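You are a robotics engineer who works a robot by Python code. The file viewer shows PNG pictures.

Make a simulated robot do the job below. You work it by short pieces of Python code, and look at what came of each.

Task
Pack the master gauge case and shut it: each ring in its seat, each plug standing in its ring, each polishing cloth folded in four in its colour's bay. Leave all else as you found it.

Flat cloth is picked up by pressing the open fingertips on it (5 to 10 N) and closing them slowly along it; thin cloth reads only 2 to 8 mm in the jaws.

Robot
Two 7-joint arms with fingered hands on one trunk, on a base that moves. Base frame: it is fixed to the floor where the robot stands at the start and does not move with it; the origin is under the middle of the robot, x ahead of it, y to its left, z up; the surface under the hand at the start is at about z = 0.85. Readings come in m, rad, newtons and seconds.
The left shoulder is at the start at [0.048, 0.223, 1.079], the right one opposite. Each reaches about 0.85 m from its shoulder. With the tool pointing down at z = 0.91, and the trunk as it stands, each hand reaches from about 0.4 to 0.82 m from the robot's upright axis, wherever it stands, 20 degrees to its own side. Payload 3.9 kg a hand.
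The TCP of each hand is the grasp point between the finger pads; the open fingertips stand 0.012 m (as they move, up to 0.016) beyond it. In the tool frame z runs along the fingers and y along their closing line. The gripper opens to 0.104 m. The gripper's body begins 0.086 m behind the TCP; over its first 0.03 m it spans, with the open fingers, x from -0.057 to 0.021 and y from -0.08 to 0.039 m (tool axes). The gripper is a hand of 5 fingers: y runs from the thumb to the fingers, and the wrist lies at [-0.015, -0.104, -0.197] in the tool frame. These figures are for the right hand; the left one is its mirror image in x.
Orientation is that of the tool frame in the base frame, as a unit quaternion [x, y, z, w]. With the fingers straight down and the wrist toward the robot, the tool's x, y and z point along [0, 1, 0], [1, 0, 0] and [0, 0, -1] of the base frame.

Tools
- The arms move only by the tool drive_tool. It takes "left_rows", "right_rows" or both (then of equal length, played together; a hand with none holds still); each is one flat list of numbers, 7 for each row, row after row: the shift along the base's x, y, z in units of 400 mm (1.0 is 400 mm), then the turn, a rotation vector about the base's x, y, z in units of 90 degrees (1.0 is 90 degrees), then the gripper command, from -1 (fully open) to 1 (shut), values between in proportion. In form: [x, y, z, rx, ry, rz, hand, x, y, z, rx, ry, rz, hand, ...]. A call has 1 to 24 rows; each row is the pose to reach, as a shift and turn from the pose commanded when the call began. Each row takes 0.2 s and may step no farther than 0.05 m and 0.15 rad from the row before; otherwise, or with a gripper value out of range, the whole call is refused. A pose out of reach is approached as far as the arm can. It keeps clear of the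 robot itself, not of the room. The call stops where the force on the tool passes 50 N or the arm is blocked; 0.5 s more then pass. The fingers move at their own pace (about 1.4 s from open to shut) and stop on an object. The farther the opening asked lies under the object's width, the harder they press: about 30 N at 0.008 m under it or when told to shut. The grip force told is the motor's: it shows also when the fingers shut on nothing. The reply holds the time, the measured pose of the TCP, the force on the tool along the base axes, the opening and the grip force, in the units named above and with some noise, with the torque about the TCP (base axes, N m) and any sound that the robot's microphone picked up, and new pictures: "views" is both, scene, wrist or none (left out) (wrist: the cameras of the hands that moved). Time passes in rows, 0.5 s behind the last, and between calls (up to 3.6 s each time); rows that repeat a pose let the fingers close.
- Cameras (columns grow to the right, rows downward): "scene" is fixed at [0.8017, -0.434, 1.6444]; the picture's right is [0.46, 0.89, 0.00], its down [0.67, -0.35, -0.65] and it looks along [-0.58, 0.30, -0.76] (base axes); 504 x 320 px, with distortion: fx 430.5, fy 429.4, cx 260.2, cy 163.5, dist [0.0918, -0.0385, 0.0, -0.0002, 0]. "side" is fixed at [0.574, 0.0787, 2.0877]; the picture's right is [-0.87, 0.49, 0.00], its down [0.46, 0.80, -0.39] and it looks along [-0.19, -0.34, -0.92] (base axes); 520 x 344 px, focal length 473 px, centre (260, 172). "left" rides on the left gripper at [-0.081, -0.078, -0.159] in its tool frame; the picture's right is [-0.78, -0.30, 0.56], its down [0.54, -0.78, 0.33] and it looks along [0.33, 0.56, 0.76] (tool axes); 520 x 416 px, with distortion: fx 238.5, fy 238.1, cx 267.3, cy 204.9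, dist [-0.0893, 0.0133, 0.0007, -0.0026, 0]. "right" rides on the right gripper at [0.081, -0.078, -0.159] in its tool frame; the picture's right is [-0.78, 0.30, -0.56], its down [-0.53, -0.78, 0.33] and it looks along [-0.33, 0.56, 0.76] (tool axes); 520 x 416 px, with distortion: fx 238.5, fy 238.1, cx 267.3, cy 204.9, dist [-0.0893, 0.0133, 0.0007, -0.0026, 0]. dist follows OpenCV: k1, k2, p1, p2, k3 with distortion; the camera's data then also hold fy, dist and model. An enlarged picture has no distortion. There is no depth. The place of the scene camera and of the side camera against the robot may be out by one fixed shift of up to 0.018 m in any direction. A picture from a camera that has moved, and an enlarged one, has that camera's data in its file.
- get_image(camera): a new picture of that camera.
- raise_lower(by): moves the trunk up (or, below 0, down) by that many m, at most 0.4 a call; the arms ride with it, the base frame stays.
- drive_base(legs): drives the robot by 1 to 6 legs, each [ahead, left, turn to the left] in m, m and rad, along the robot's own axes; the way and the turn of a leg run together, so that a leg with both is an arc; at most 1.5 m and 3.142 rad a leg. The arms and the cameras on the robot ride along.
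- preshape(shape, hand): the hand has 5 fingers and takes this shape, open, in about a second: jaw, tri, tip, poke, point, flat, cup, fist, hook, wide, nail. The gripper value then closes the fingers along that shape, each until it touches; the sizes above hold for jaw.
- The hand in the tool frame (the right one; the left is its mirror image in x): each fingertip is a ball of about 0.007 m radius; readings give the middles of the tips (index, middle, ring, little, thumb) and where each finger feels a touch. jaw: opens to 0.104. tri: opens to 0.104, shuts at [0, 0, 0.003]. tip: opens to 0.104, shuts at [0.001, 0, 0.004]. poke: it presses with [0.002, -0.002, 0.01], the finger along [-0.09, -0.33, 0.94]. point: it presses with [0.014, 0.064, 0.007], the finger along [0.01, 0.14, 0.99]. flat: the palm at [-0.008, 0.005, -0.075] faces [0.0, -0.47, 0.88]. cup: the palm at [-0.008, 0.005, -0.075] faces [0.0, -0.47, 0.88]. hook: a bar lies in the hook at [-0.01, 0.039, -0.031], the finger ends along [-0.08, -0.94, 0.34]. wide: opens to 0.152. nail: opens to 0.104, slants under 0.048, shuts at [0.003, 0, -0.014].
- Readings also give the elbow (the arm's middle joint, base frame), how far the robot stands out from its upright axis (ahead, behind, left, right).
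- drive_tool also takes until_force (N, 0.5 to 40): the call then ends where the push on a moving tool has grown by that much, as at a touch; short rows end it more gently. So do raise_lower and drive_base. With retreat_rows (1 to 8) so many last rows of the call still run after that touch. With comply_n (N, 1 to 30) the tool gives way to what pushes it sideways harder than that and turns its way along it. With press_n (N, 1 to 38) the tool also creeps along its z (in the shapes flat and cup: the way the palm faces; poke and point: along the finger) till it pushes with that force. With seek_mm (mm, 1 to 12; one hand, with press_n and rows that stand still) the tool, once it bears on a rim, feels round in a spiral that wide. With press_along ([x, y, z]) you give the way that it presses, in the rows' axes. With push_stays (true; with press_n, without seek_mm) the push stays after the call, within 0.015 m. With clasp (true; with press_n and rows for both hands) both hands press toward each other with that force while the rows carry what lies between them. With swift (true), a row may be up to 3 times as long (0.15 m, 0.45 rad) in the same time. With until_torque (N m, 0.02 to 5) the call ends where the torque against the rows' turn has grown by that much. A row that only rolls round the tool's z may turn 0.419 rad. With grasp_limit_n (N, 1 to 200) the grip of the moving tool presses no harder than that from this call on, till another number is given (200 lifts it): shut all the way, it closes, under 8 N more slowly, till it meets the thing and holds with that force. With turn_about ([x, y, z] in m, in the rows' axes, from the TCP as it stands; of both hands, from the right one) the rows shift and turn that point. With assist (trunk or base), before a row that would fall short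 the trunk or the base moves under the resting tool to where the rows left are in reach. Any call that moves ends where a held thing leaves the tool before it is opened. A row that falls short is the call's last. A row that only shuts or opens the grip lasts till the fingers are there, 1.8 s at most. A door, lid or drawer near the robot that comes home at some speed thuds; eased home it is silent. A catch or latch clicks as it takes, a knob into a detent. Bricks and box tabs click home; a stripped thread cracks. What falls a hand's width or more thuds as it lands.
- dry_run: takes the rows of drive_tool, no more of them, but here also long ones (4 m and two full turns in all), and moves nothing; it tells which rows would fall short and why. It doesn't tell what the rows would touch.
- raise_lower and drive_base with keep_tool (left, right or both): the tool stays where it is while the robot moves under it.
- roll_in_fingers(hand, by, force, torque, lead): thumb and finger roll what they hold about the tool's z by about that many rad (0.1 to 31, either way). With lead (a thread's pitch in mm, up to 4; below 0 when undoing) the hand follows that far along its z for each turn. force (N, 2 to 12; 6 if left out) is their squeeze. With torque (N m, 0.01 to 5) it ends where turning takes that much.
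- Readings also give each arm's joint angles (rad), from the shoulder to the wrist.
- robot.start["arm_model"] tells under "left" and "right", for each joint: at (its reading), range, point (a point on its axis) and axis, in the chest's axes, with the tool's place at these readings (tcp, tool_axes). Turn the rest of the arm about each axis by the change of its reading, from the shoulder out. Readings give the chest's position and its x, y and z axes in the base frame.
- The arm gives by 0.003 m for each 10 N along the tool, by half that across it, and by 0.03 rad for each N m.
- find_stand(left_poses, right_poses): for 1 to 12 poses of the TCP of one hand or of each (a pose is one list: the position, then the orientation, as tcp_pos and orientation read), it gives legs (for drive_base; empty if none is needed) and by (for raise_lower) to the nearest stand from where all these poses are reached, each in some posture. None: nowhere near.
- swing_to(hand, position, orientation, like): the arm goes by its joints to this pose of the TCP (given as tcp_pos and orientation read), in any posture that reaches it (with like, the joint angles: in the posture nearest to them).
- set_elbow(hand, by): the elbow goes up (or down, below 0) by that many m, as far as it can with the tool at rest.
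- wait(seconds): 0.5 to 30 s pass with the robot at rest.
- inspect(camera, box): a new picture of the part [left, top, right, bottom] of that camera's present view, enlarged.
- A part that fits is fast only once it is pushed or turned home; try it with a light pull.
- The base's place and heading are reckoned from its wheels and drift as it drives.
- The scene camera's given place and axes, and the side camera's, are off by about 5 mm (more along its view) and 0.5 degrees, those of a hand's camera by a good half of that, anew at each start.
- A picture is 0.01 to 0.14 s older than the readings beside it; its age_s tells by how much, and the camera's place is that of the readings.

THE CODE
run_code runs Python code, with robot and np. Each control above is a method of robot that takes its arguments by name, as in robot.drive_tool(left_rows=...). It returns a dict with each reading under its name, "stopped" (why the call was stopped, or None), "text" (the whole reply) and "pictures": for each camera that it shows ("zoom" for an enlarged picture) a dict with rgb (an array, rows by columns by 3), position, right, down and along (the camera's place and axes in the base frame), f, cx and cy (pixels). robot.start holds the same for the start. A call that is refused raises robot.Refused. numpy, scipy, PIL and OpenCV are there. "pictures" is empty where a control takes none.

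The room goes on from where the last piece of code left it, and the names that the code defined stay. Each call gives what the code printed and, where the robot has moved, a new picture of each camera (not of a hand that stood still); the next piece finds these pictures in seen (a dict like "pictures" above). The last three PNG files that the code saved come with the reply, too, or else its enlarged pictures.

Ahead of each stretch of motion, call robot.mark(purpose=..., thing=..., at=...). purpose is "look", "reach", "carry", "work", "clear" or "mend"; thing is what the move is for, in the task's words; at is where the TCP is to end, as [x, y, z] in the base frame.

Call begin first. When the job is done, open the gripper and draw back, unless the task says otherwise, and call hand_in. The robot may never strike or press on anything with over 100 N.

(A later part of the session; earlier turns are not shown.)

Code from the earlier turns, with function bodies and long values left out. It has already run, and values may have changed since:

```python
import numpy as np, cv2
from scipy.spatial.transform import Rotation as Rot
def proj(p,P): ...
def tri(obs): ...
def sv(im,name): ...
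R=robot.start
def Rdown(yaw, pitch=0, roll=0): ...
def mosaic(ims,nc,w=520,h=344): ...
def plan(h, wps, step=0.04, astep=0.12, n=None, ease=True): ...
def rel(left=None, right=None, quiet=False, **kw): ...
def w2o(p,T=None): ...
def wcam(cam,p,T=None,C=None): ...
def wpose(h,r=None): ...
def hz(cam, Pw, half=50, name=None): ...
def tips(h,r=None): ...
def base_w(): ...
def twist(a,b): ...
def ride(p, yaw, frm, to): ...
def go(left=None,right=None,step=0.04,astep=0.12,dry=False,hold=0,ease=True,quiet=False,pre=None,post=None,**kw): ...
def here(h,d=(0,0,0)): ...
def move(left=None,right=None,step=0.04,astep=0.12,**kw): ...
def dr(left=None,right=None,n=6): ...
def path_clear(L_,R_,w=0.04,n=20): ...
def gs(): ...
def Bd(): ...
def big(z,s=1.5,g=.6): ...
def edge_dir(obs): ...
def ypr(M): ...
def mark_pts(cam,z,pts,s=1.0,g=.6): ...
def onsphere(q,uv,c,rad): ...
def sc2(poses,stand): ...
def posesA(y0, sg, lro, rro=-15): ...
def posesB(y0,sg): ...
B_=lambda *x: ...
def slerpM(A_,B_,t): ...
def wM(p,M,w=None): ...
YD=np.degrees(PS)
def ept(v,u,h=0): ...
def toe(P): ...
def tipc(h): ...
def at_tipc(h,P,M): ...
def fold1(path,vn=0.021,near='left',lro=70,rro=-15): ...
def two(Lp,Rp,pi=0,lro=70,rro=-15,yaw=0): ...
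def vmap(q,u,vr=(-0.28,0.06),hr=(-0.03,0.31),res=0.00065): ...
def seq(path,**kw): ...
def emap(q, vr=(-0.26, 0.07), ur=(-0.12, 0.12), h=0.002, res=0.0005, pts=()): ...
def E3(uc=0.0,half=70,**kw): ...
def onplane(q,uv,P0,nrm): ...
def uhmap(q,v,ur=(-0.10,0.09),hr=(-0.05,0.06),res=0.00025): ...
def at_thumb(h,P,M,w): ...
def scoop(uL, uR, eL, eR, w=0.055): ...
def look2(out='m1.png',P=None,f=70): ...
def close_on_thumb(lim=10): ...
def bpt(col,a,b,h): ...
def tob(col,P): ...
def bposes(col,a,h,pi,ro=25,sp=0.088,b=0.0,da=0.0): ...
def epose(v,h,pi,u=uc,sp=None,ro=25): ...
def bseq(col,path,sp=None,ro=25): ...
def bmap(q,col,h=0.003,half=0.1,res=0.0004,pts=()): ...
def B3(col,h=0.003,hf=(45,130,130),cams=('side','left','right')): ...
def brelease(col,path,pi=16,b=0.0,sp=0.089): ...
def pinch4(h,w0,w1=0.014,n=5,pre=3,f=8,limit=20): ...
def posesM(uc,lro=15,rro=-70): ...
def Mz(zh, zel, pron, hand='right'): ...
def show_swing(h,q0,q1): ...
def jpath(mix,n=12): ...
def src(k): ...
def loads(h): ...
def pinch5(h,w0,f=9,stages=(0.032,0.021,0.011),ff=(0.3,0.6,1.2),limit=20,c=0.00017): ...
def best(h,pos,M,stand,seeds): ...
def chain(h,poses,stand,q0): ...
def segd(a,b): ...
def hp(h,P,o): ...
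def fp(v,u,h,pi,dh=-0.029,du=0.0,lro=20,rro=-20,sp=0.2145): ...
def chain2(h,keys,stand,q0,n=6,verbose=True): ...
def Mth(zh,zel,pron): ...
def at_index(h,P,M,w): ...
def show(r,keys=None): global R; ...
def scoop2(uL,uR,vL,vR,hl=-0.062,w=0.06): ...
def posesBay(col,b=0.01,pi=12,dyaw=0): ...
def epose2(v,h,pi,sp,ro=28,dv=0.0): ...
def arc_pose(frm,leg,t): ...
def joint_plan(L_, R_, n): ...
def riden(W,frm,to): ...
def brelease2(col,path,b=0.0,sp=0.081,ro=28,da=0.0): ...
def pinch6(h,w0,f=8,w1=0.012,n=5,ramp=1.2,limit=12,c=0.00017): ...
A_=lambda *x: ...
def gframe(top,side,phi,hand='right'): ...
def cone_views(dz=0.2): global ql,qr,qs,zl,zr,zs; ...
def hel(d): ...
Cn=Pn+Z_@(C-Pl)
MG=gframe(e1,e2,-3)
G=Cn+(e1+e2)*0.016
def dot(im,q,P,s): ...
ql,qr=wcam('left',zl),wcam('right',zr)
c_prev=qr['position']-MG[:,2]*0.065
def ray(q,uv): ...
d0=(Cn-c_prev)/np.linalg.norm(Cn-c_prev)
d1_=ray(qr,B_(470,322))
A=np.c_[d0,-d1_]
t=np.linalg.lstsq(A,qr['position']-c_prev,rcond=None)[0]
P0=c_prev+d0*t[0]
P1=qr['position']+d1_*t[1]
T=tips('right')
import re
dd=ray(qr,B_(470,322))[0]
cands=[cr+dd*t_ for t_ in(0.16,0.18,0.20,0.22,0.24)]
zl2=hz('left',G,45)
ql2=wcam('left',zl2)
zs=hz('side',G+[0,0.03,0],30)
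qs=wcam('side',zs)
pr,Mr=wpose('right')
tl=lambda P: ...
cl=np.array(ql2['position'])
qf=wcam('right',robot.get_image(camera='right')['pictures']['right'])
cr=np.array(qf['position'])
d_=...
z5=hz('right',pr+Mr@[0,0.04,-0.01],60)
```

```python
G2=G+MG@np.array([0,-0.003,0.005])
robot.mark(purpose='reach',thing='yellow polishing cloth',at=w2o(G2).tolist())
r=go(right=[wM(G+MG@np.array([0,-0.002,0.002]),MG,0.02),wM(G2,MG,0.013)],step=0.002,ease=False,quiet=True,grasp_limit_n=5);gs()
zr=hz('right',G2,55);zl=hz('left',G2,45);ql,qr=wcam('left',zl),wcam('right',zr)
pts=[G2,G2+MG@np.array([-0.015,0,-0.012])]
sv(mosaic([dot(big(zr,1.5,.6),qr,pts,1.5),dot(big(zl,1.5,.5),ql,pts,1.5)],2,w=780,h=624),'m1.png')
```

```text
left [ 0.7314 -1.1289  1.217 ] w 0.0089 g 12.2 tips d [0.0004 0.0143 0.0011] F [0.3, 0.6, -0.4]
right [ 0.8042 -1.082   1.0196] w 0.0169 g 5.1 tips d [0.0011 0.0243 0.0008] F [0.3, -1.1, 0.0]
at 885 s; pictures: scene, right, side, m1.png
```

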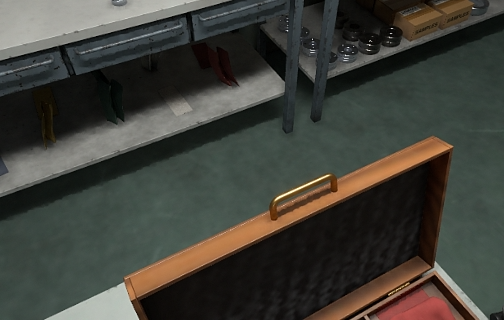

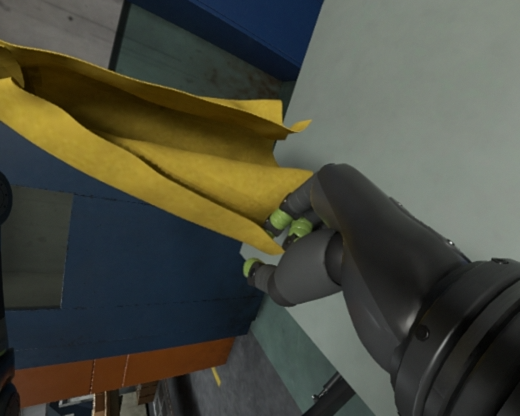

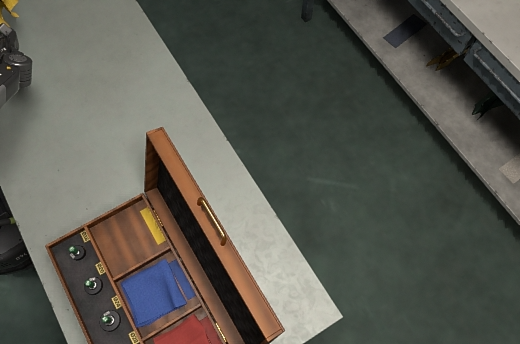

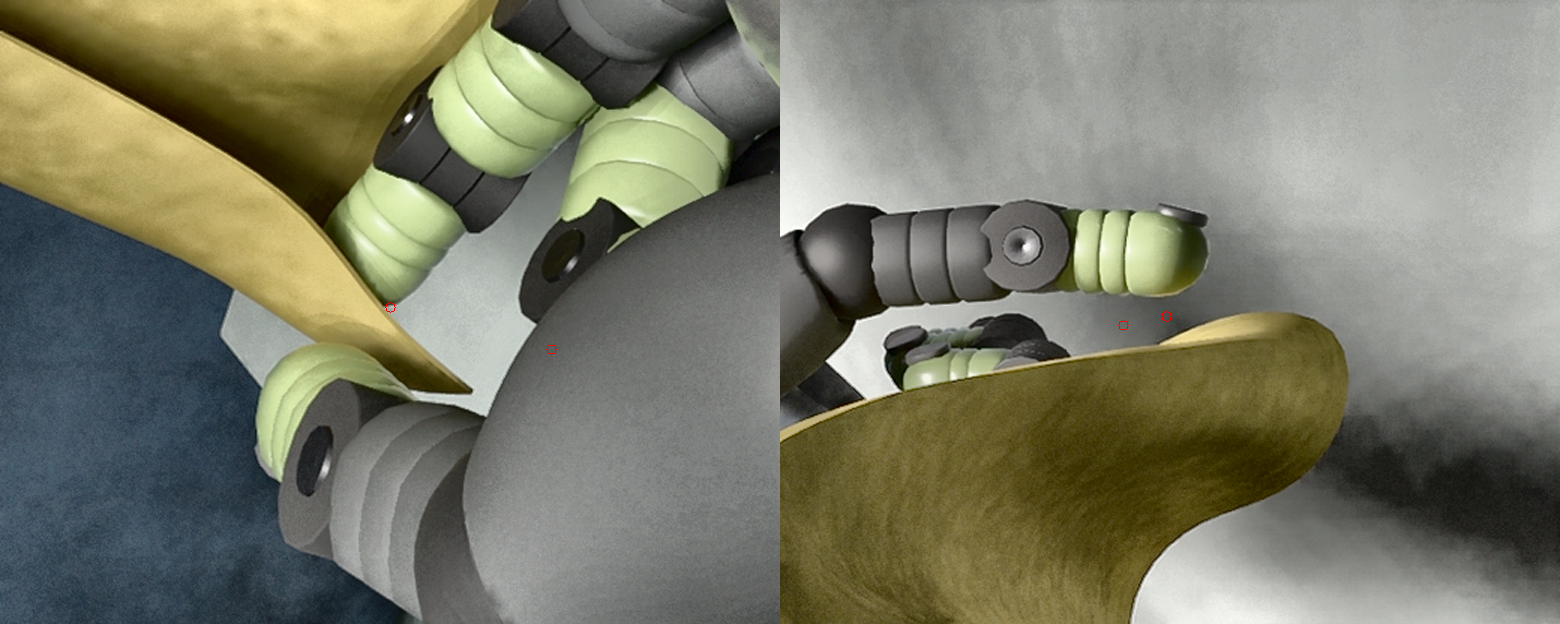

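```python
pr,Mr=wpose('right');Ti=tips('right')[0];print(R['right_fingertips'],R['right_gripper_width'])
MG2=Mr@Rot.from_euler('x',-27,degrees=True).as_matrix()
Tn=Ti+Mr@np.array([-0.002,0.002,0.008]);w=0.016
W_=[wM(at_index('right',Tn,MG2,w),MG2,w)]
print(dr(None,W_,n=6),ypr(MG2),path_clear([wM(*wpose('left'))],W_,0.02))
robot.mark(purpose='reach',thing='yellow polishing cloth',at=W_[-1][0].tolist())
r=move(right=W_,step=0.004,astep=0.07,quiet=True);gs();print(R['right_joint angles'])
zr=hz('right',tipc('right'),55);zl=hz('left',tipc('right'),45);ql,qr=wcam('left',zl),wcam('right',zr)
pts=[tipc('right'),tips('right')[0]]
sv(mosaic([dot(big(zr,1.5,.6),qr,pts,1.5),dot(big(zl,1.5,.5),ql,pts,1.5)],2,w=780,h=624),'m1.png')
```

```text
[[0.0011, 0.0119, 0.0033], [-0.009, -0.0039, -0.0481], [-0.0248, -0.0068, -0.057], [-0.0354, -0.0078, -0.0618], [0.0, -0.0124, 0.0025]] 0.0169
every row is in reach (np.float64(191.1), np.float64(-22.4), np.float64(75.0)) 0.14153388550733684
left [ 0.7312 -1.1287  1.217 ] w 0.0089 g 12.3 tips d [0.0004 0.0143 0.0011] F [0.1, -0.6, -1.1]
right [ 0.8168 -1.0907  1.0186] w 0.0169 g 0.1 tips d [0.0015 0.0307 0.0016] F [0.4, 0.0, 0.6]
[1.267, 0.853, -1.796, 2.03, 0.361, -0.19, 2.616]
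at 888 s; pictures: scene, right, side, m1.png
```

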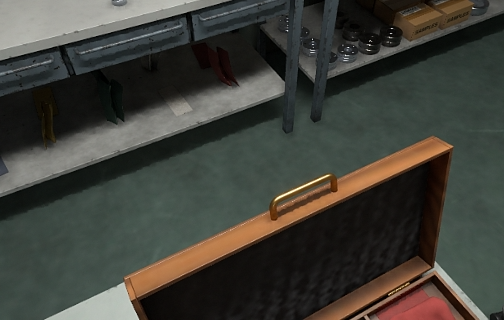

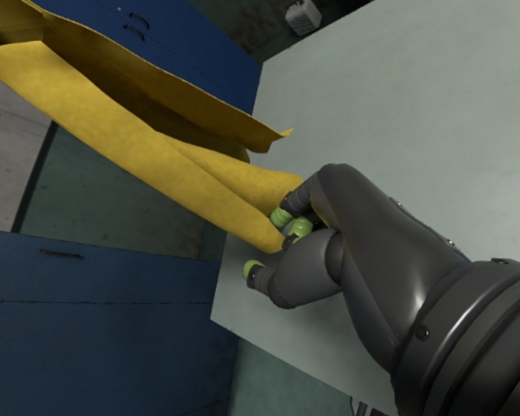

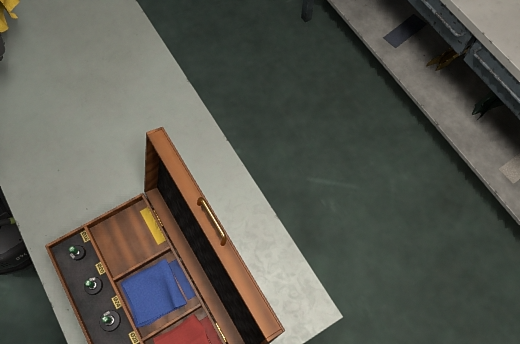

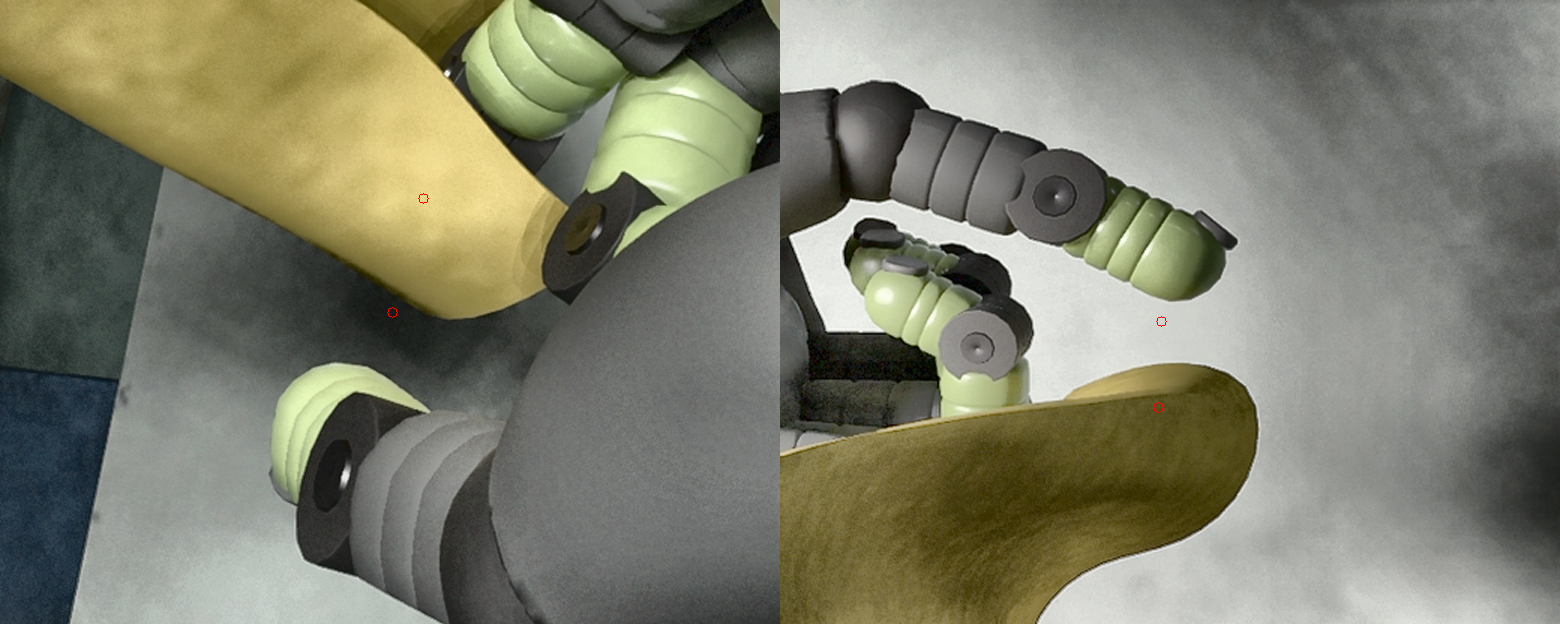

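```python
robot.mark(purpose='reach',thing='yellow polishing cloth',at=w2o(here('right')).tolist())
r=rel(right=[(0,0,0,1.0)],grasp_limit_n=5,quiet=True);gs()
zr=hz('right',tipc('right'),55);zl=hz('left',tipc('right'),45);ql,qr=wcam('left',zl),wcam('right',zr)
pts=[tipc('right'),tips('right')[0]]
sv(mosaic([dot(big(zr,1.5,.6),qr,pts,1.5),dot(big(zl,1.5,.5),ql,pts,1.5)],2,w=780,h=624),'m1.png');print(np.linalg.norm(tipc('left')-tipc('right')))
z1=hz('left',tipc('left'),70);z2=hz('right',tipc('left'),70);sv(mosaic([big(z1,1.5,.5),big(z2,1.5,.55)],2,w=780,h=624),'m2.png')
```

```text
left [ 0.7308 -1.1289  1.2169] w 0.0089 g 12.3 tips d [0.0004 0.0143 0.0011] F [-1.0, -0.6, 0.6]
right [ 0.8162 -1.092   1.0183] w 0.0002 g 4.2 tips d [0.0003 0.0132 0.0019] F [0.3, 0.4, 0.2]
0.21783144080004385
at 890 s; pictures: scene, right, side, m1.png, m2.png
```

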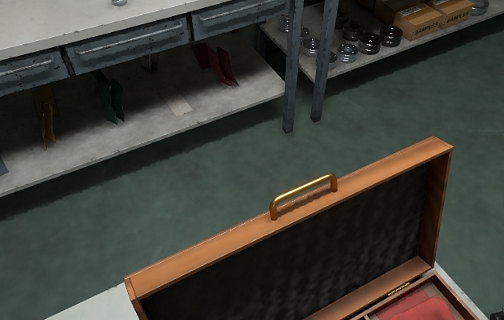

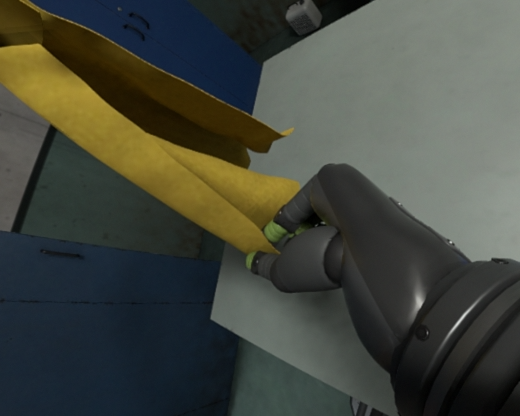

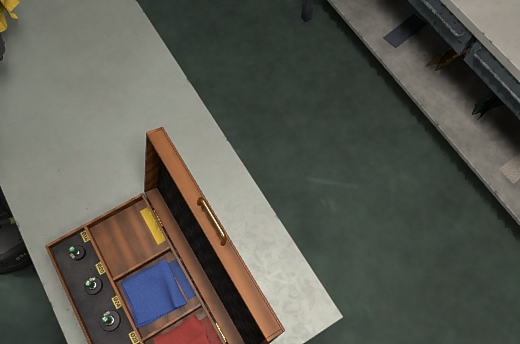

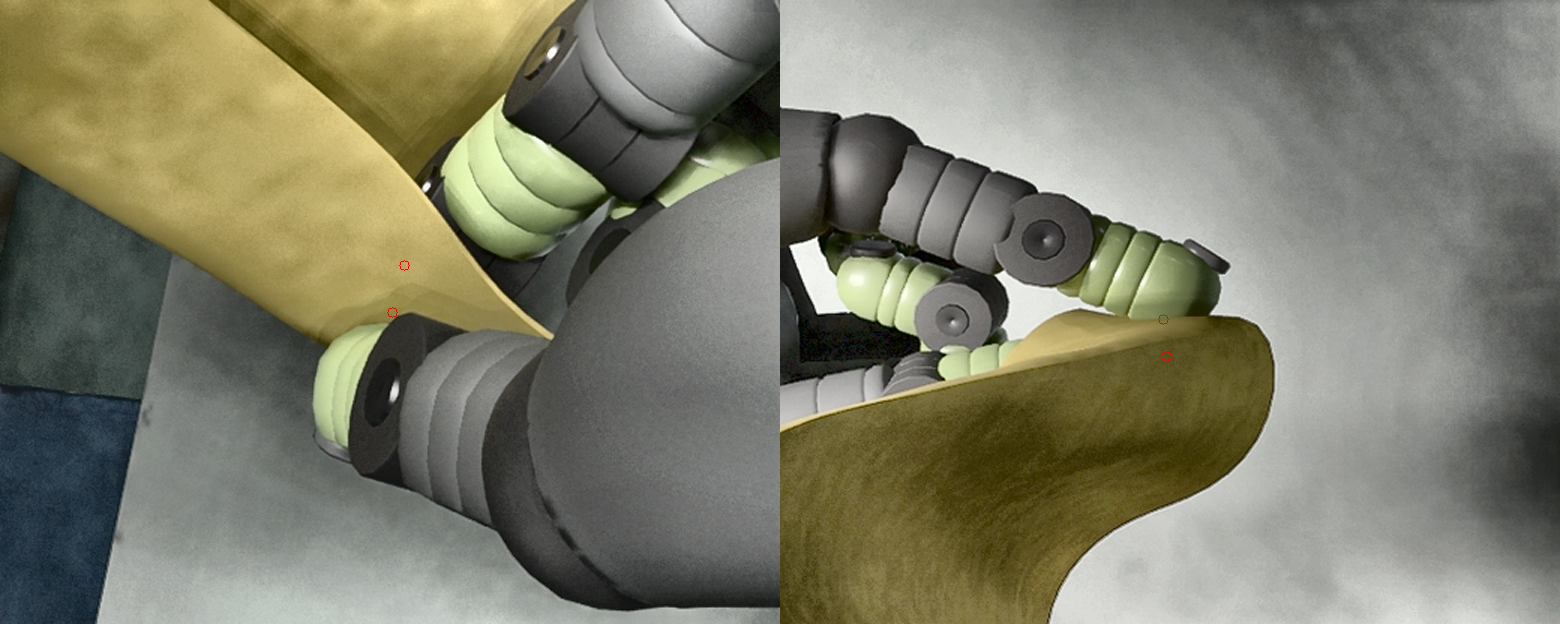

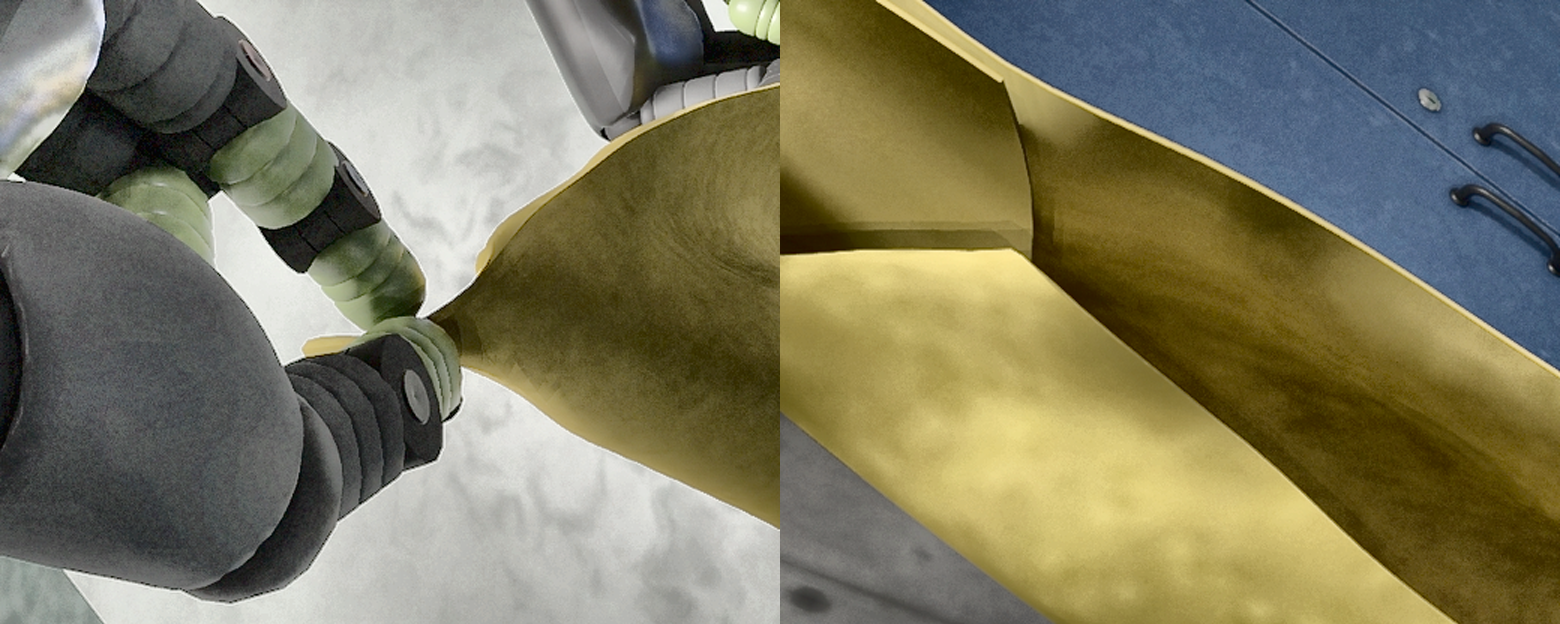

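```python
print(Bd(),YD,ept(0,0,0),ept(0,-0.05,0))
```

```text
(np.float64(1.2125030436722926), np.float64(-1.0349664292283671), np.float64(-173.7386975811798)) 1.4896902673401404 [ 0.964      -0.9         0.84971892] [ 0.96529985 -0.9499831   0.84971892]
at 890 s; pictures: none, as the robot has not moved
```

```python
FS=(1.355,-0.83,190.0);FSr=np.array([FS[0],FS[1],np.radians(FS[2]-360)]);b0=base_w()
ub=-0.05
qL=np.array(R['left_joint angles']);qR=np.array(R['right_joint angles'])
PLf,dy=ride(ept(0.02,ub,0.285),0,b0,FSr);PRf,_=ride(ept(-0.195,ub,0.305),0,b0,FSr);print(PLf.round(3),PRf.round(3),dy)
pl,Ml=wpose('left');pr,Mr=wpose('right')
for hd,pi in((180,0),(180,-15),(150,0),(150,-15),(130,0)):
    print('left heading',hd,pi)
    K=[(pl,Ml),(np.array([0.76,-1.14,1.2]),Rdown(105,pi/3,12)),(np.array([0.80,-1.14,1.17]),Rdown((105+hd)/2,pi*.7,8)),(PLf,Rdown(hd+dy,pi,0))]
    o=chain2('left',K,Bd(),qL,n=4,verbose=False);print('  spread',[(d['lim'].round(2),round(d['err'],3),round(d['self'],2)) for d in o],o[-1]['q'].round(2))
    K=[(ept(0.02,ub,0.285),Rdown(hd,pi,0)),(ept(0.02,ub,0.23),Rdown(hd,pi,0)),(ept(0.02,ub+0.125,0.1),Rdown(hd,pi,0)),(ept(0.025,ub+0.04,0.02),Rdown(hd,pi,0))]
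    chain2('left',K,FS,o[-1]['q'],n=3)
```

```text
[ 0.836 -1.13   1.135] [ 0.621 -1.122  1.155] -3.7386975811797893
left heading 180 0
  spread [(np.float64(0.77), np.float64(0.0), np.float64(0.17)), (np.float64(0.45), np.float64(0.0), np.float64(0.17)), (np.float64(0.29), np.float64(0.0), np.float64(0.16))] [ 1.88  0.58 -1.65  2.23  1.19 -1.44  1.52]
   [ 0.02 -0.05  0.23] [ 1.77  0.57 -1.74  2.25  1.02 -1.4   1.59] err 0.000 lim 0.26 self 0.16 ext 0.31 | worst err 0.000 lim 0.26 [ 1.14 -1.26  1.32]
   [0.02  0.075 0.1  ] [ 1.49  0.12 -1.89  1.96  0.72 -1.44  1.84] err 0.000 lim 0.52 self 0.13 ext 0.39 | worst err 0.000 lim 0.32 [ 1.07 -1.13  1.23]
   [ 0.025 -0.01   0.02 ] [ 1.38  0.34 -2.07  2.    0.46 -1.27  1.87] err 0.000 lim 0.49 self 0.14 ext 0.37 | worst err 0.000 lim 0.49 [ 1.1 -1.2  1.2]
left heading 180 -15
  spread [(np.float64(0.8), np.float64(0.0), np.float64(0.17)), (np.float64(0.6), np.float64(0.0), np.float64(0.16)), (np.float64(0.5), np.float64(0.0), np.float64(0.16))] [ 1.97  0.53 -1.73  2.02  1.53 -1.37  1.33]
   [ 0.02 -0.05  0.23] [ 1.88  0.52 -1.8   2.05  1.39 -1.3   1.39] err 0.000 lim 0.46 self 0.16 ext 0.36 | worst err 0.000 lim 0.46 [ 1.13 -1.25  1.35]
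   [0.02  0.075 0.1  ] [ 1.6   0.1  -1.92  1.8   1.12 -1.24  1.67] err 0.000 lim 0.50 self 0.12 ext 0.42 | worst err 0.000 lim 0.50 [ 1.06 -1.12  1.27]
   [ 0.025 -0.01   0.02 ] [ 1.49  0.3  -2.08  1.86  0.89 -1.09  1.67] err 0.000 lim 0.49 self 0.14 ext 0.41 | worst err 0.000 lim 0.49 [ 1.09 -1.19  1.23]
left heading 150 0
  spread [(np.float64(0.77), np.float64(0.0), np.float64(0.17)), (np.float64(0.5), np.float64(0.0), np.float64(0.18)), (np.float64(0.32), np.float64(0.0), np.float64(0.18))] [ 1.83  0.73 -1.62  2.19  1.32 -1.11  0.87]
   [ 0.02 -0.05  0.23] [ 1.72  0.73 -1.69  2.21  1.14 -1.05  0.93] err 0.000 lim 0.30 self 0.18 ext 0.32 | worst err 0.000 lim 0.30 [ 1.17 -1.3   1.3 ]
   [0.02  0.075 0.1  ] [ 1.4   0.3  -1.8   1.99  0.69 -1.1   1.24] err 0.000 lim 0.52 self 0.14 ext 0.38 | worst err 0.000 lim 0.34 [ 1.09 -1.19  1.21]
   [ 0.025 -0.01   0.02 ] [ 1.27  0.54 -1.92  1.99  0.48 -0.9   1.19] err 0.000 lim 0.53 self 0.16 ext 0.38 | worst err 0.000 lim 0.51 [ 1.14 -1.25  1.17]
left heading 150 -15
  spread [(np.float64(0.8), np.float64(0.0), np.float64(0.17)), (np.float64(0.62), np.float64(0.0), np.float64(0.16)), (np.float64(0.53), np.float64(0.0), np.float64(0.16))] [ 1.91  0.59 -1.69  1.98  1.61 -1.24  0.72]
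   [ 0.02 -0.05  0.23] [ 1.82  0.58 -1.76  2.02  1.48 -1.16  0.78] err 0.000 lim 0.50 self 0.16 ext 0.37 | worst err 0.000 lim 0.50 [ 1.14 -1.26  1.33]
   [0.02  0.075 0.1  ] [ 1.56  0.17 -1.87  1.79  1.14 -1.07  1.07] err 0.000 lim 0.58 self 0.13 ext 0.42 | worst err 0.000 lim 0.53 [ 1.07 -1.15  1.26]
   [ 0.025 -0.01   0.02 ] [ 1.44  0.38 -2.01  1.84  0.95 -0.91  1.03] err 0.000 lim 0.56 self 0.15 ext 0.41 | worst err 0.000 lim 0.56 [ 1.1  -1.21  1.22]
left heading 130 0
  spread [(np.float64(0.77), np.float64(0.0), np.float64(0.17)), (np.float64(0.55), np.float64(0.0), np.float64(0.18)), (np.float64(0.42), np.float64(0.0), np.float64(0.18))] [ 1.78  0.77 -1.59  2.1   1.57 -0.99  0.33]
   [ 0.02 -0.05  0.23] [ 1.68  0.78 -1.66  2.12  1.41 -0.91  0.37] err 0.000 lim 0.39 self 0.18 ext 0.34 | worst err 0.000 lim 0.39 [ 1.18 -1.31  1.29]
   [0.02  0.075 0.1  ] [ 1.38  0.37 -1.75  1.93  0.89 -0.88  0.73] err 0.000 lim 0.58 self 0.15 ext 0.39 | worst err 0.000 lim 0.42 [ 1.1  -1.21  1.2 ]
   [ 0.025 -0.01   0.02 ] [ 1.26  0.59 -1.86  1.91  0.78 -0.67  0.61] err 0.000 lim 0.60 self 0.16 ext 0.40 | worst err 0.000 lim 0.57 [ 1.15 -1.26  1.17]
at 890 s; pictures: none, as the robot has not moved
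```

```python
def relp(hd,el,d=0.213): return d*np.array([np.cos(np.radians(hd))*np.cos(np.radians(el)),np.sin(np.radians(hd))*np.cos(np.radians(el)),np.sin(np.radians(el))])
PL=[np.array(p) for p in([0.745,-1.15,1.212],[0.775,-1.165,1.195],[0.812,-1.155,1.165],PLf)]
OL=[(80,-2,11),(108,-4,9),(135,-6,5),(160+dy,-8,0)]
RV=[relp(68,-59),relp(108,-40),relp(146,-15),PRf-PLf]
OR=[(193,-17,62),(207,-10,40),(238,-4,10),(270+YD+dy,0,-18)]
L_=[hp('left',p,o) for p,o in zip(PL,OL)];R_=[hp('right',p+v,o) for p,v,o in zip(PL,RV,OR)]
a=plan('left',L_,n=24);b=plan('right',R_,n=24);print(np.linalg.norm(a[0]-b[0],axis=1).round(3))
print(path_clear(L_,R_,0.004,n=30),dr(L_,R_,n=20))
K=[(pr,Mr)]+[(p+v,Rdown(*o)) for p,v,o in zip(PL,RV,OR)]
o=chain2('right',K,Bd(),qR,n=4)
K=[(ept(-0.195,ub,0.305),Rdown(270+YD,0,-18)),(ept(-0.195,ub,0.25),Rdown(270+YD,0,-18)),(ept(-0.195,ub+0.125,0.118),Rdown(270+YD,0,-18)),(ept(-0.19,ub+0.022,0.021),Rdown(270+YD,-32,-18)),(ept(-0.19,ub-0.02,0.04),Rdown(270+YD,-25,-18))]
o=chain2('right',K,FS,o[-1]['q'],n=3)
```

```text
[0.216 0.215 0.214 0.213 0.213 0.214 0.215 0.215 0.213 0.211 0.21  0.209
 0.208 0.208 0.209 0.209 0.209 0.209 0.209 0.209 0.209 0.21  0.212 0.214]
0.06329324587934425 every row is in reach
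   [-0.182 -0.144  0.18 ] [ 1.74  0.81 -2.24  1.97  0.45 -0.04  2.56] err 0.000 lim 0.33 self 0.18 ext 0.38 | worst err 0.000 lim 0.33 [ 0.92 -0.62  1.29]
   [-0.242 -0.104  0.208] [ 2.1   0.55 -2.57  1.68  0.02  0.35  2.84] err 0.000 lim 0.00 self 0.16 ext 0.45 | worst err 0.000 lim 0.00 [ 0.91 -0.68  1.4 ]
   [-0.326 -0.132  0.26 ] [ 2.09  0.24 -2.49  1.18 -0.22  0.74  2.51] err 0.000 lim 0.08 self 0.13 ext 0.55 | worst err 0.000 lim 0.01 [ 0.89 -0.78  1.41]
   [-0.349 -0.213  0.305] [ 2.1   0.13 -2.31  1.14 -0.41  0.64  2.07] err 0.000 lim 0.25 self 0.11 ext 0.55 | worst err 0.000 lim 0.12 [ 0.89 -0.82  1.42]
   [-0.195 -0.05   0.25 ] [ 2.01  0.13 -2.34  1.18 -0.43  0.54  2.05] err 0.000 lim 0.23 self 0.12 ext 0.55 | worst err 0.000 lim 0.23 [ 1.01 -0.64  1.39]
   [-0.195  0.075  0.118] [ 1.79  0.44 -2.34  1.34 -0.52  0.38  1.78] err 0.000 lim 0.22 self 0.15 ext 0.52 | worst err 0.000 lim 0.21 [ 0.99 -0.54  1.32]
   [-0.19  -0.028  0.021] [ 1.52 -0.26 -2.57  0.61 -0.84  0.78  2.26] err 0.000 lim 0.00 self 0.09 ext 0.61 | worst err 0.000 lim 0.00 [ 1.01 -0.76  1.23]
   [-0.19 -0.07  0.04] [ 1.52 -0.27 -2.49  0.57 -0.8   0.75  2.23] err 0.000 lim 0.08 self 0.09 ext 0.62 | worst err 0.000 lim 0.03 [ 1.02 -0.77  1.24]
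at 890 s; pictures: scene, side
```

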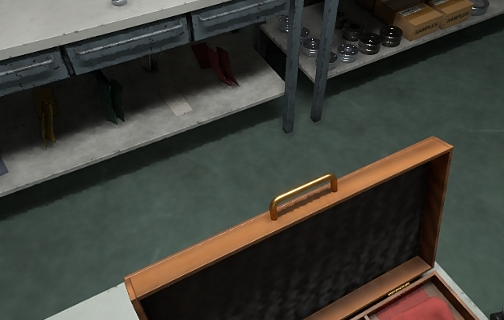

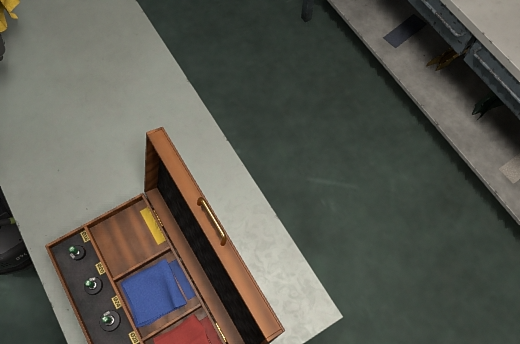

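```python
OR=[(199,-15,62),(221,-8,39),(249,-3,9),(270+YD+dy,0,-18)]
R_=[hp('right',p+v,o) for p,v,o in zip(PL,RV,OR)]
a=plan('left',L_,n=24);b=plan('right',R_,n=24);print(np.linalg.norm(a[0]-b[0],axis=1).round(3),path_clear(L_,R_,0.004,n=30))
robot.mark(purpose='work',thing='yellow polishing cloth',at=R_[-1][0].tolist())
r=move(L_,R_,step=0.02,astep=0.08,quiet=True);gs();print(R['left_joint angles'],R['right_joint angles'],np.linalg.norm(tipc('left')-tipc('right')))
Q={c:wcam(c,robot.get_image(camera=c)['pictures'][c]) for c in('left','right')}
uu=toe((tipc('left')+tipc('right'))/2);print(uu,toe(tipc('left')),toe(tipc('right')))
sv(mosaic([big(Q[c],1.5,.55) for c in('left','right')],2,w=780,h=624),'m2.png')
sv(np.hstack([vmap(Q[c],uu[1],vr=(uu[0]-0.17,uu[0]+0.17),hr=(0.0,0.35)) for c in('left','right')]),'m1.png')
```

```text
[0.217 0.215 0.215 0.214 0.213 0.214 0.215 0.216 0.216 0.215 0.213 0.211
 0.209 0.208 0.209 0.21  0.211 0.212 0.211 0.21  0.209 0.21  0.212 0.214] 0.06329324587934404
left [ 0.8346 -1.1318  1.1364] w 0.009 g 12.3 tips d [0.     0.0136 0.0006] F [-2.2, 0.2, 0.2]
right [ 0.6231 -1.1225  1.157 ] w 0.0002 g 4.8 tips d [0.0036 0.0115 0.0011] F [1.6, 0.0, -0.4]
[1.958, 0.627, -1.719, 2.112, 1.442, -1.199, 1.031] [2.028, 0.208, -2.122, 1.169, -0.707, 0.702, 2.238] 0.2141609242589384
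[-0.24110638 -0.22042094  0.2947607 ] [-0.13476789 -0.22842325  0.28504927] [-0.34744488 -0.21241863  0.30447214]
at 899 s; pictures: scene, right, left, side, m2.png, m1.png
```

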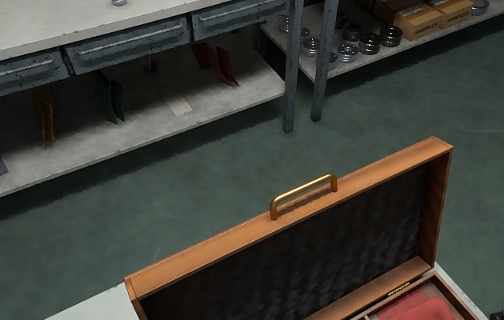

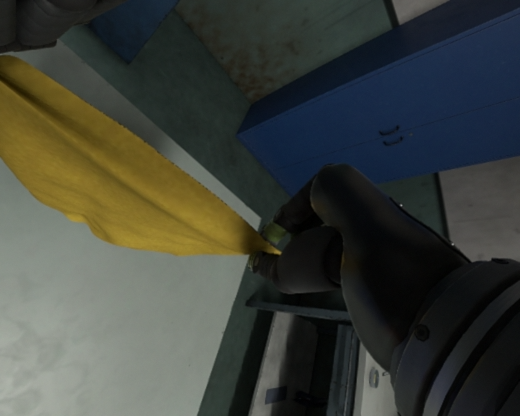

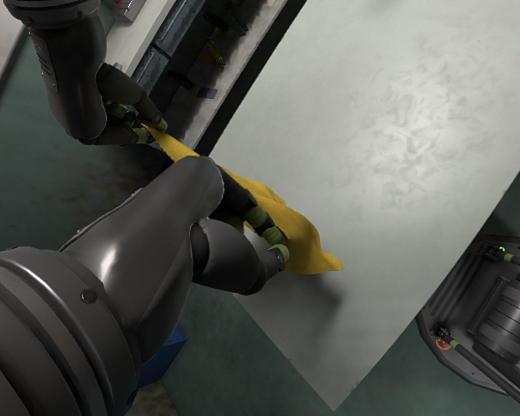

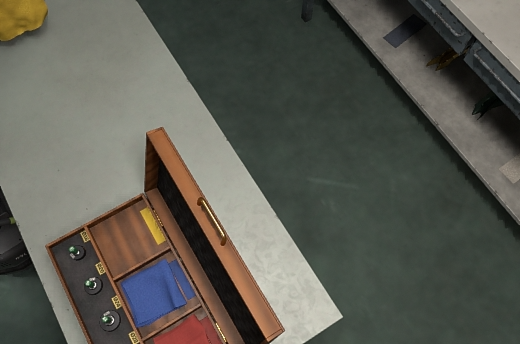

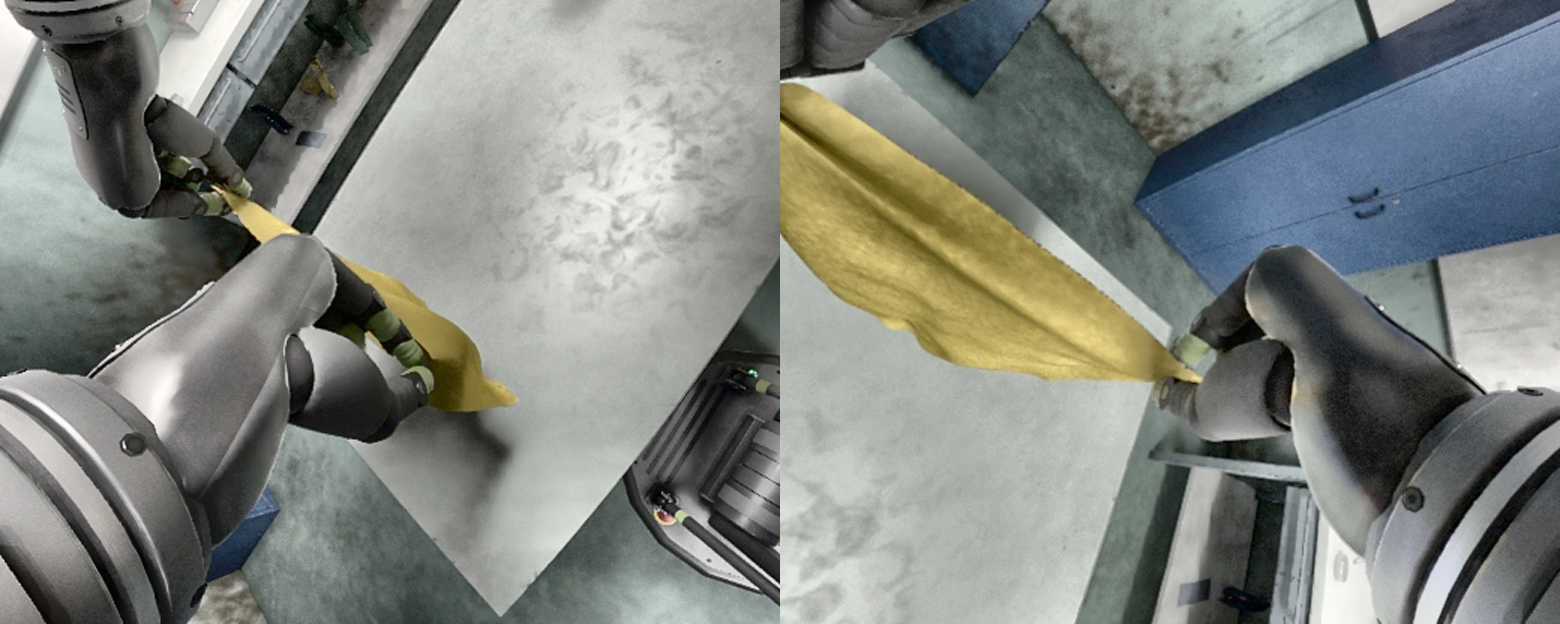

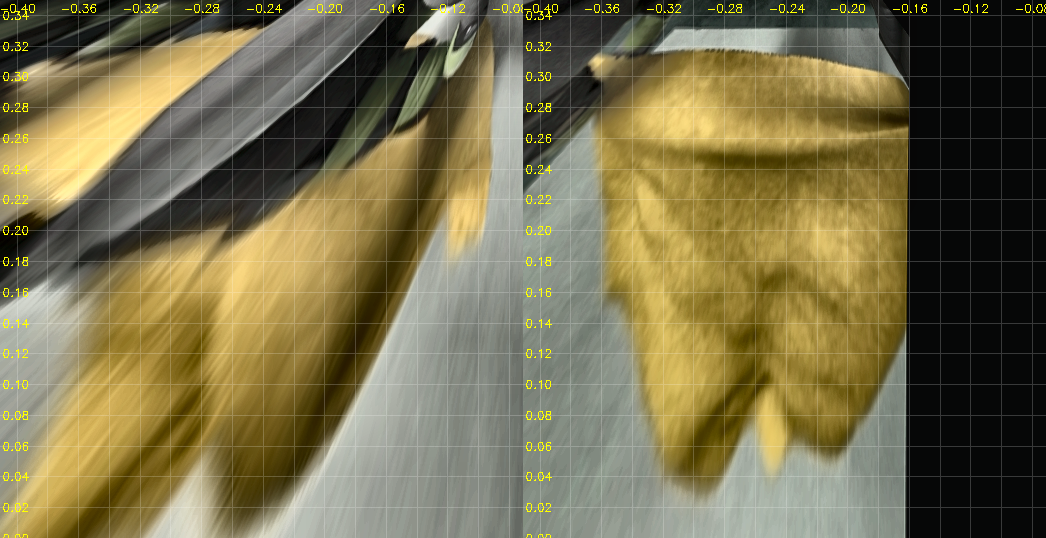

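```python
robot.mark(purpose='carry',thing='yellow polishing cloth',at=w2o(ept(0.02,ub,0.285)).tolist())
d=tipc('left')-tipc('right');d/=np.linalg.norm(d);pr,Mr=wpose('right')
r=go(right=[wM(pr+d*0.005,Mr)],step=0.005,quiet=True);gs()
leg=twist(base_w(),FSr);print(leg)
r=show(robot.drive_base(legs=[leg]));print(base_w(),R['stopped']);gs()
Q={c:robot.get_image(camera=c)['pictures'][c] for c in('left','right')}
sv(mosaic([big(Q[c],1.5,.55) for c in('left','right')],2,w=780,h=624),'m2.png')
```

```text
left [ 0.8331 -1.1316  1.1365] w 0.009 g 11.9 tips d [0.     0.0136 0.0006] F [0.2, 0.2, -0.2]
right [ 0.6267 -1.1218  1.1567] w 0.0002 g 5.0 tips d [0.0036 0.0115 0.0011] F [0.2, -0.3, 1.0]
[-0.17008334412760373, -0.18278509765294604, 0.06525258252793531]
[ 1.35526384 -0.83137723 -2.97131231] None
left [ 0.9833 -0.9498  1.1372] w 0.009 g 12.1 tips d [0.     0.0136 0.0006] F [-0.1, -0.2, 0.4]
right [ 0.777  -0.9526  1.1563] w 0.0002 g 4.5 tips d [0.0036 0.0115 0.0011] F [-0.5, -0.2, -0.8]
at 903 s; pictures: scene, right, left, side, m2.png
```

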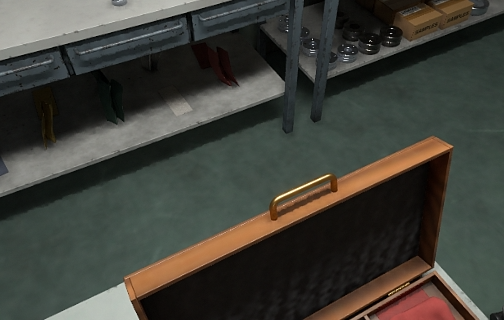

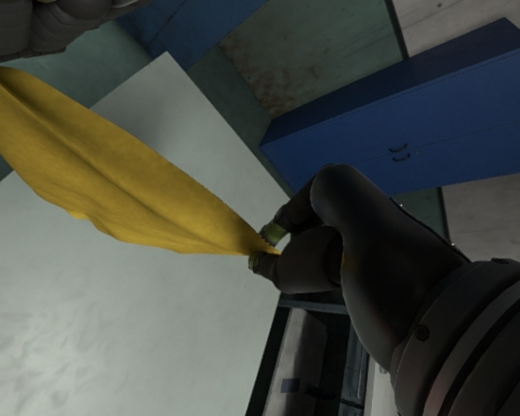

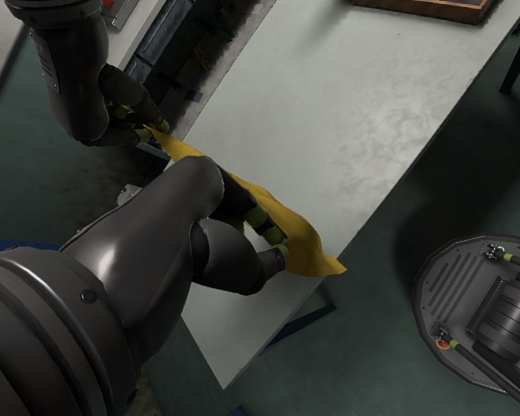

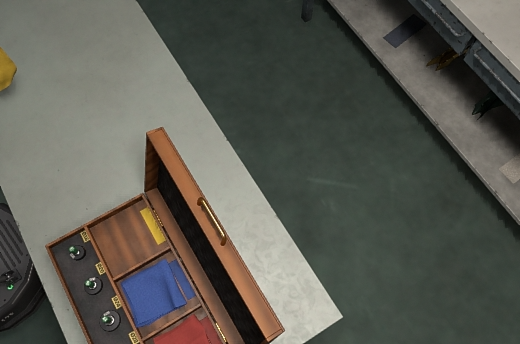

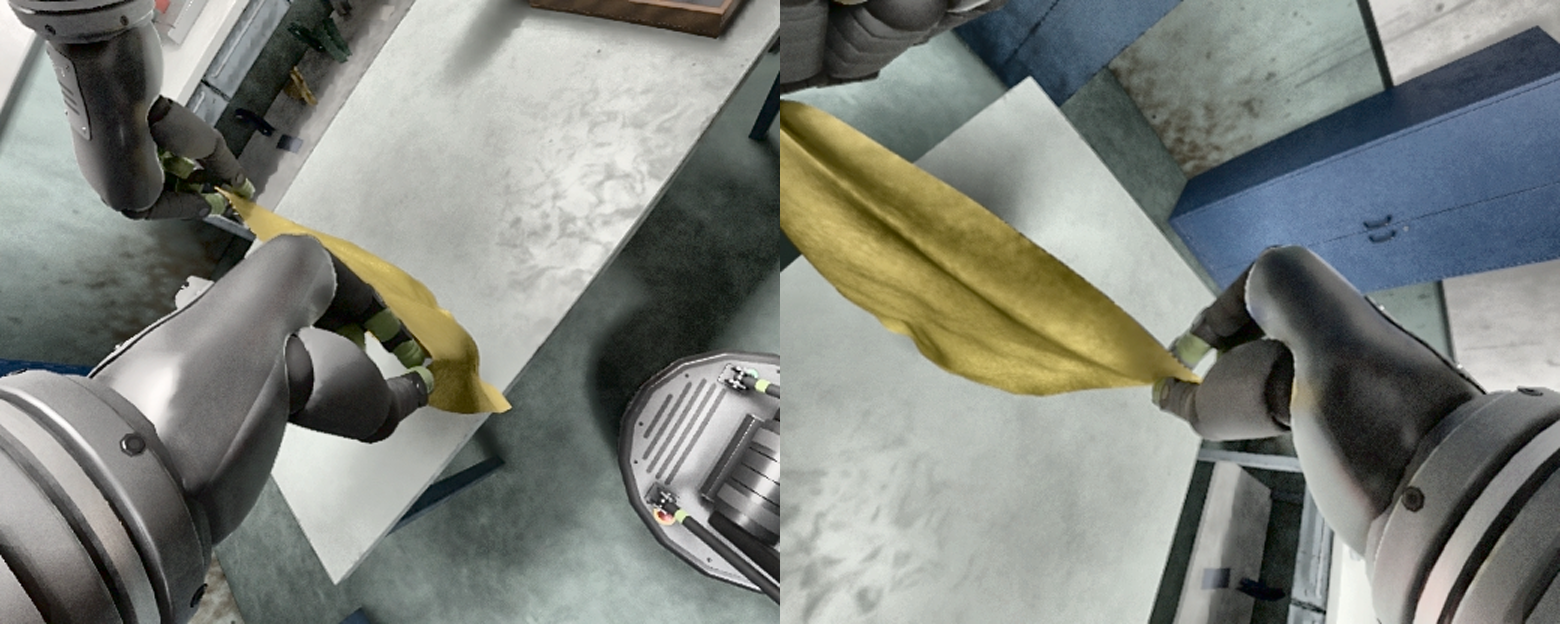

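```python
Q={c:wcam(c,robot.get_image(camera=c)['pictures'][c]) for c in('left','right')}
for uv in((400,222),(450,160),(480,122),(300,322),(250,362)):
    pass
sv(np.hstack([emap(Q['left'],vr=(-0.1,0.1),ur=(-0.3,0.45),h=0.0,res=0.001),]),'m3.png')
zs=hz('side',ept(-0.1,ub,0.1),45);zl=hz('left',ept(-0.05,ub,0.12),90);zr=hz('right',ept(-0.1,ub,0.1),110);qs,ql,qr=wcam('side',zs),wcam('left',zl),wcam('right',zr)
sv(mosaic([big(zl,1.5,.55),big(zr,1.5,.55)],2,w=780,h=624),'m1.png');sv(big(zs,1.5,.6),'m2.png')
print(toe(tipc('left')),toe(tipc('right')))
```

```text
[ 0.01863602 -0.05035706  0.28584872] [-0.18923474 -0.04665078  0.30376857]
at 905 s; pictures: m3.png, m1.png, m2.png
```

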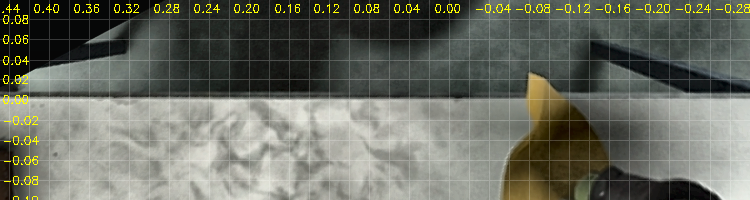

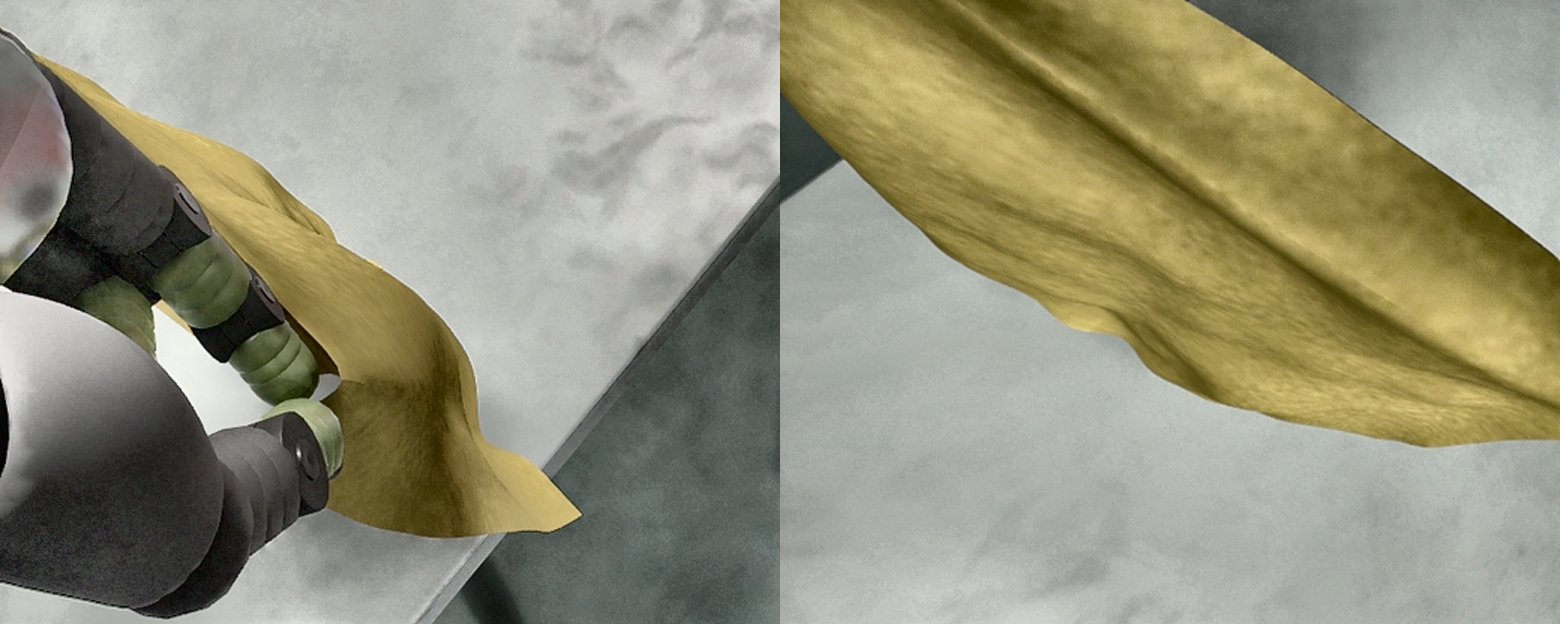

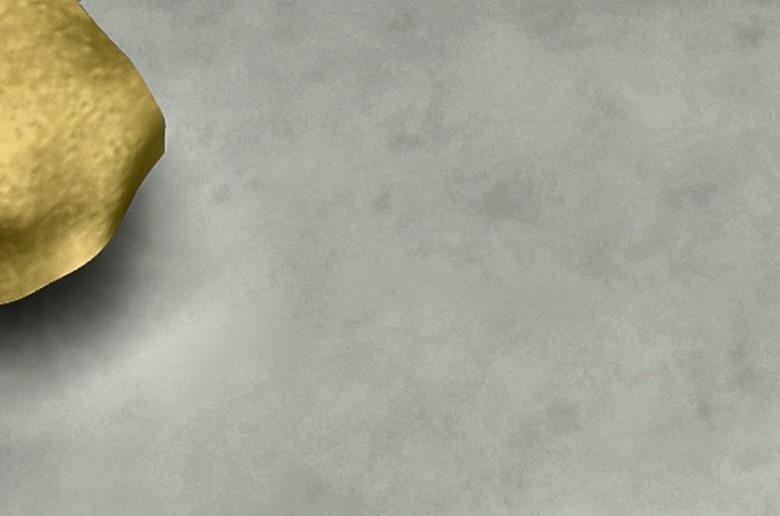

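```python
def fpy(v,u,h,pi,dh=-0.02,du=0.0,sp=0.2105,lo=(160,-8,0),rro=-18):
    dv=np.sqrt(sp**2-dh**2-du**2)
    return hp('left',ept(v,u+du,h+dh),lo),hp('right',ept(v-dv,u,h),(270+YD,-pi*0.8,rro))
P_=[fpy(0.023,ub,0.248,0),fpy(0.024,ub+0.03,0.226,0),fpy(0.025,ub+0.062,0.192,0,du=-0.003),fpy(0.026,ub+0.126,0.125,0,du=-0.006)]
L_=[p[0] for p in P_];R_=[p[1] for p in P_]
print(path_clear(L_,R_,0.004))
robot.mark(purpose='work',thing='yellow polishing cloth',at=L_[-1][0].tolist())
r=move(L_,R_,step=0.016,quiet=True);gs();print(toe(tipc('left')).round(3),toe(tipc('right')).round(3))
Q=E3(uc=0.02,half=70)
```

```text
0.05817990305866921
left [ 0.9859 -0.8288  0.956 ] w 0.009 g 12.3 tips d [0.     0.0136 0.0006] F [0.5, 0.1, -0.2]
right [ 0.7796 -0.8303  0.9771] w 0.0002 g 5.0 tips d [0.0036 0.0115 0.0011] F [-0.4, -0.9, 0.1]
[0.024 0.071 0.105] [-0.183  0.076  0.125]
at 910 s; pictures: scene, right, left, side, m1.png, m2.png
```

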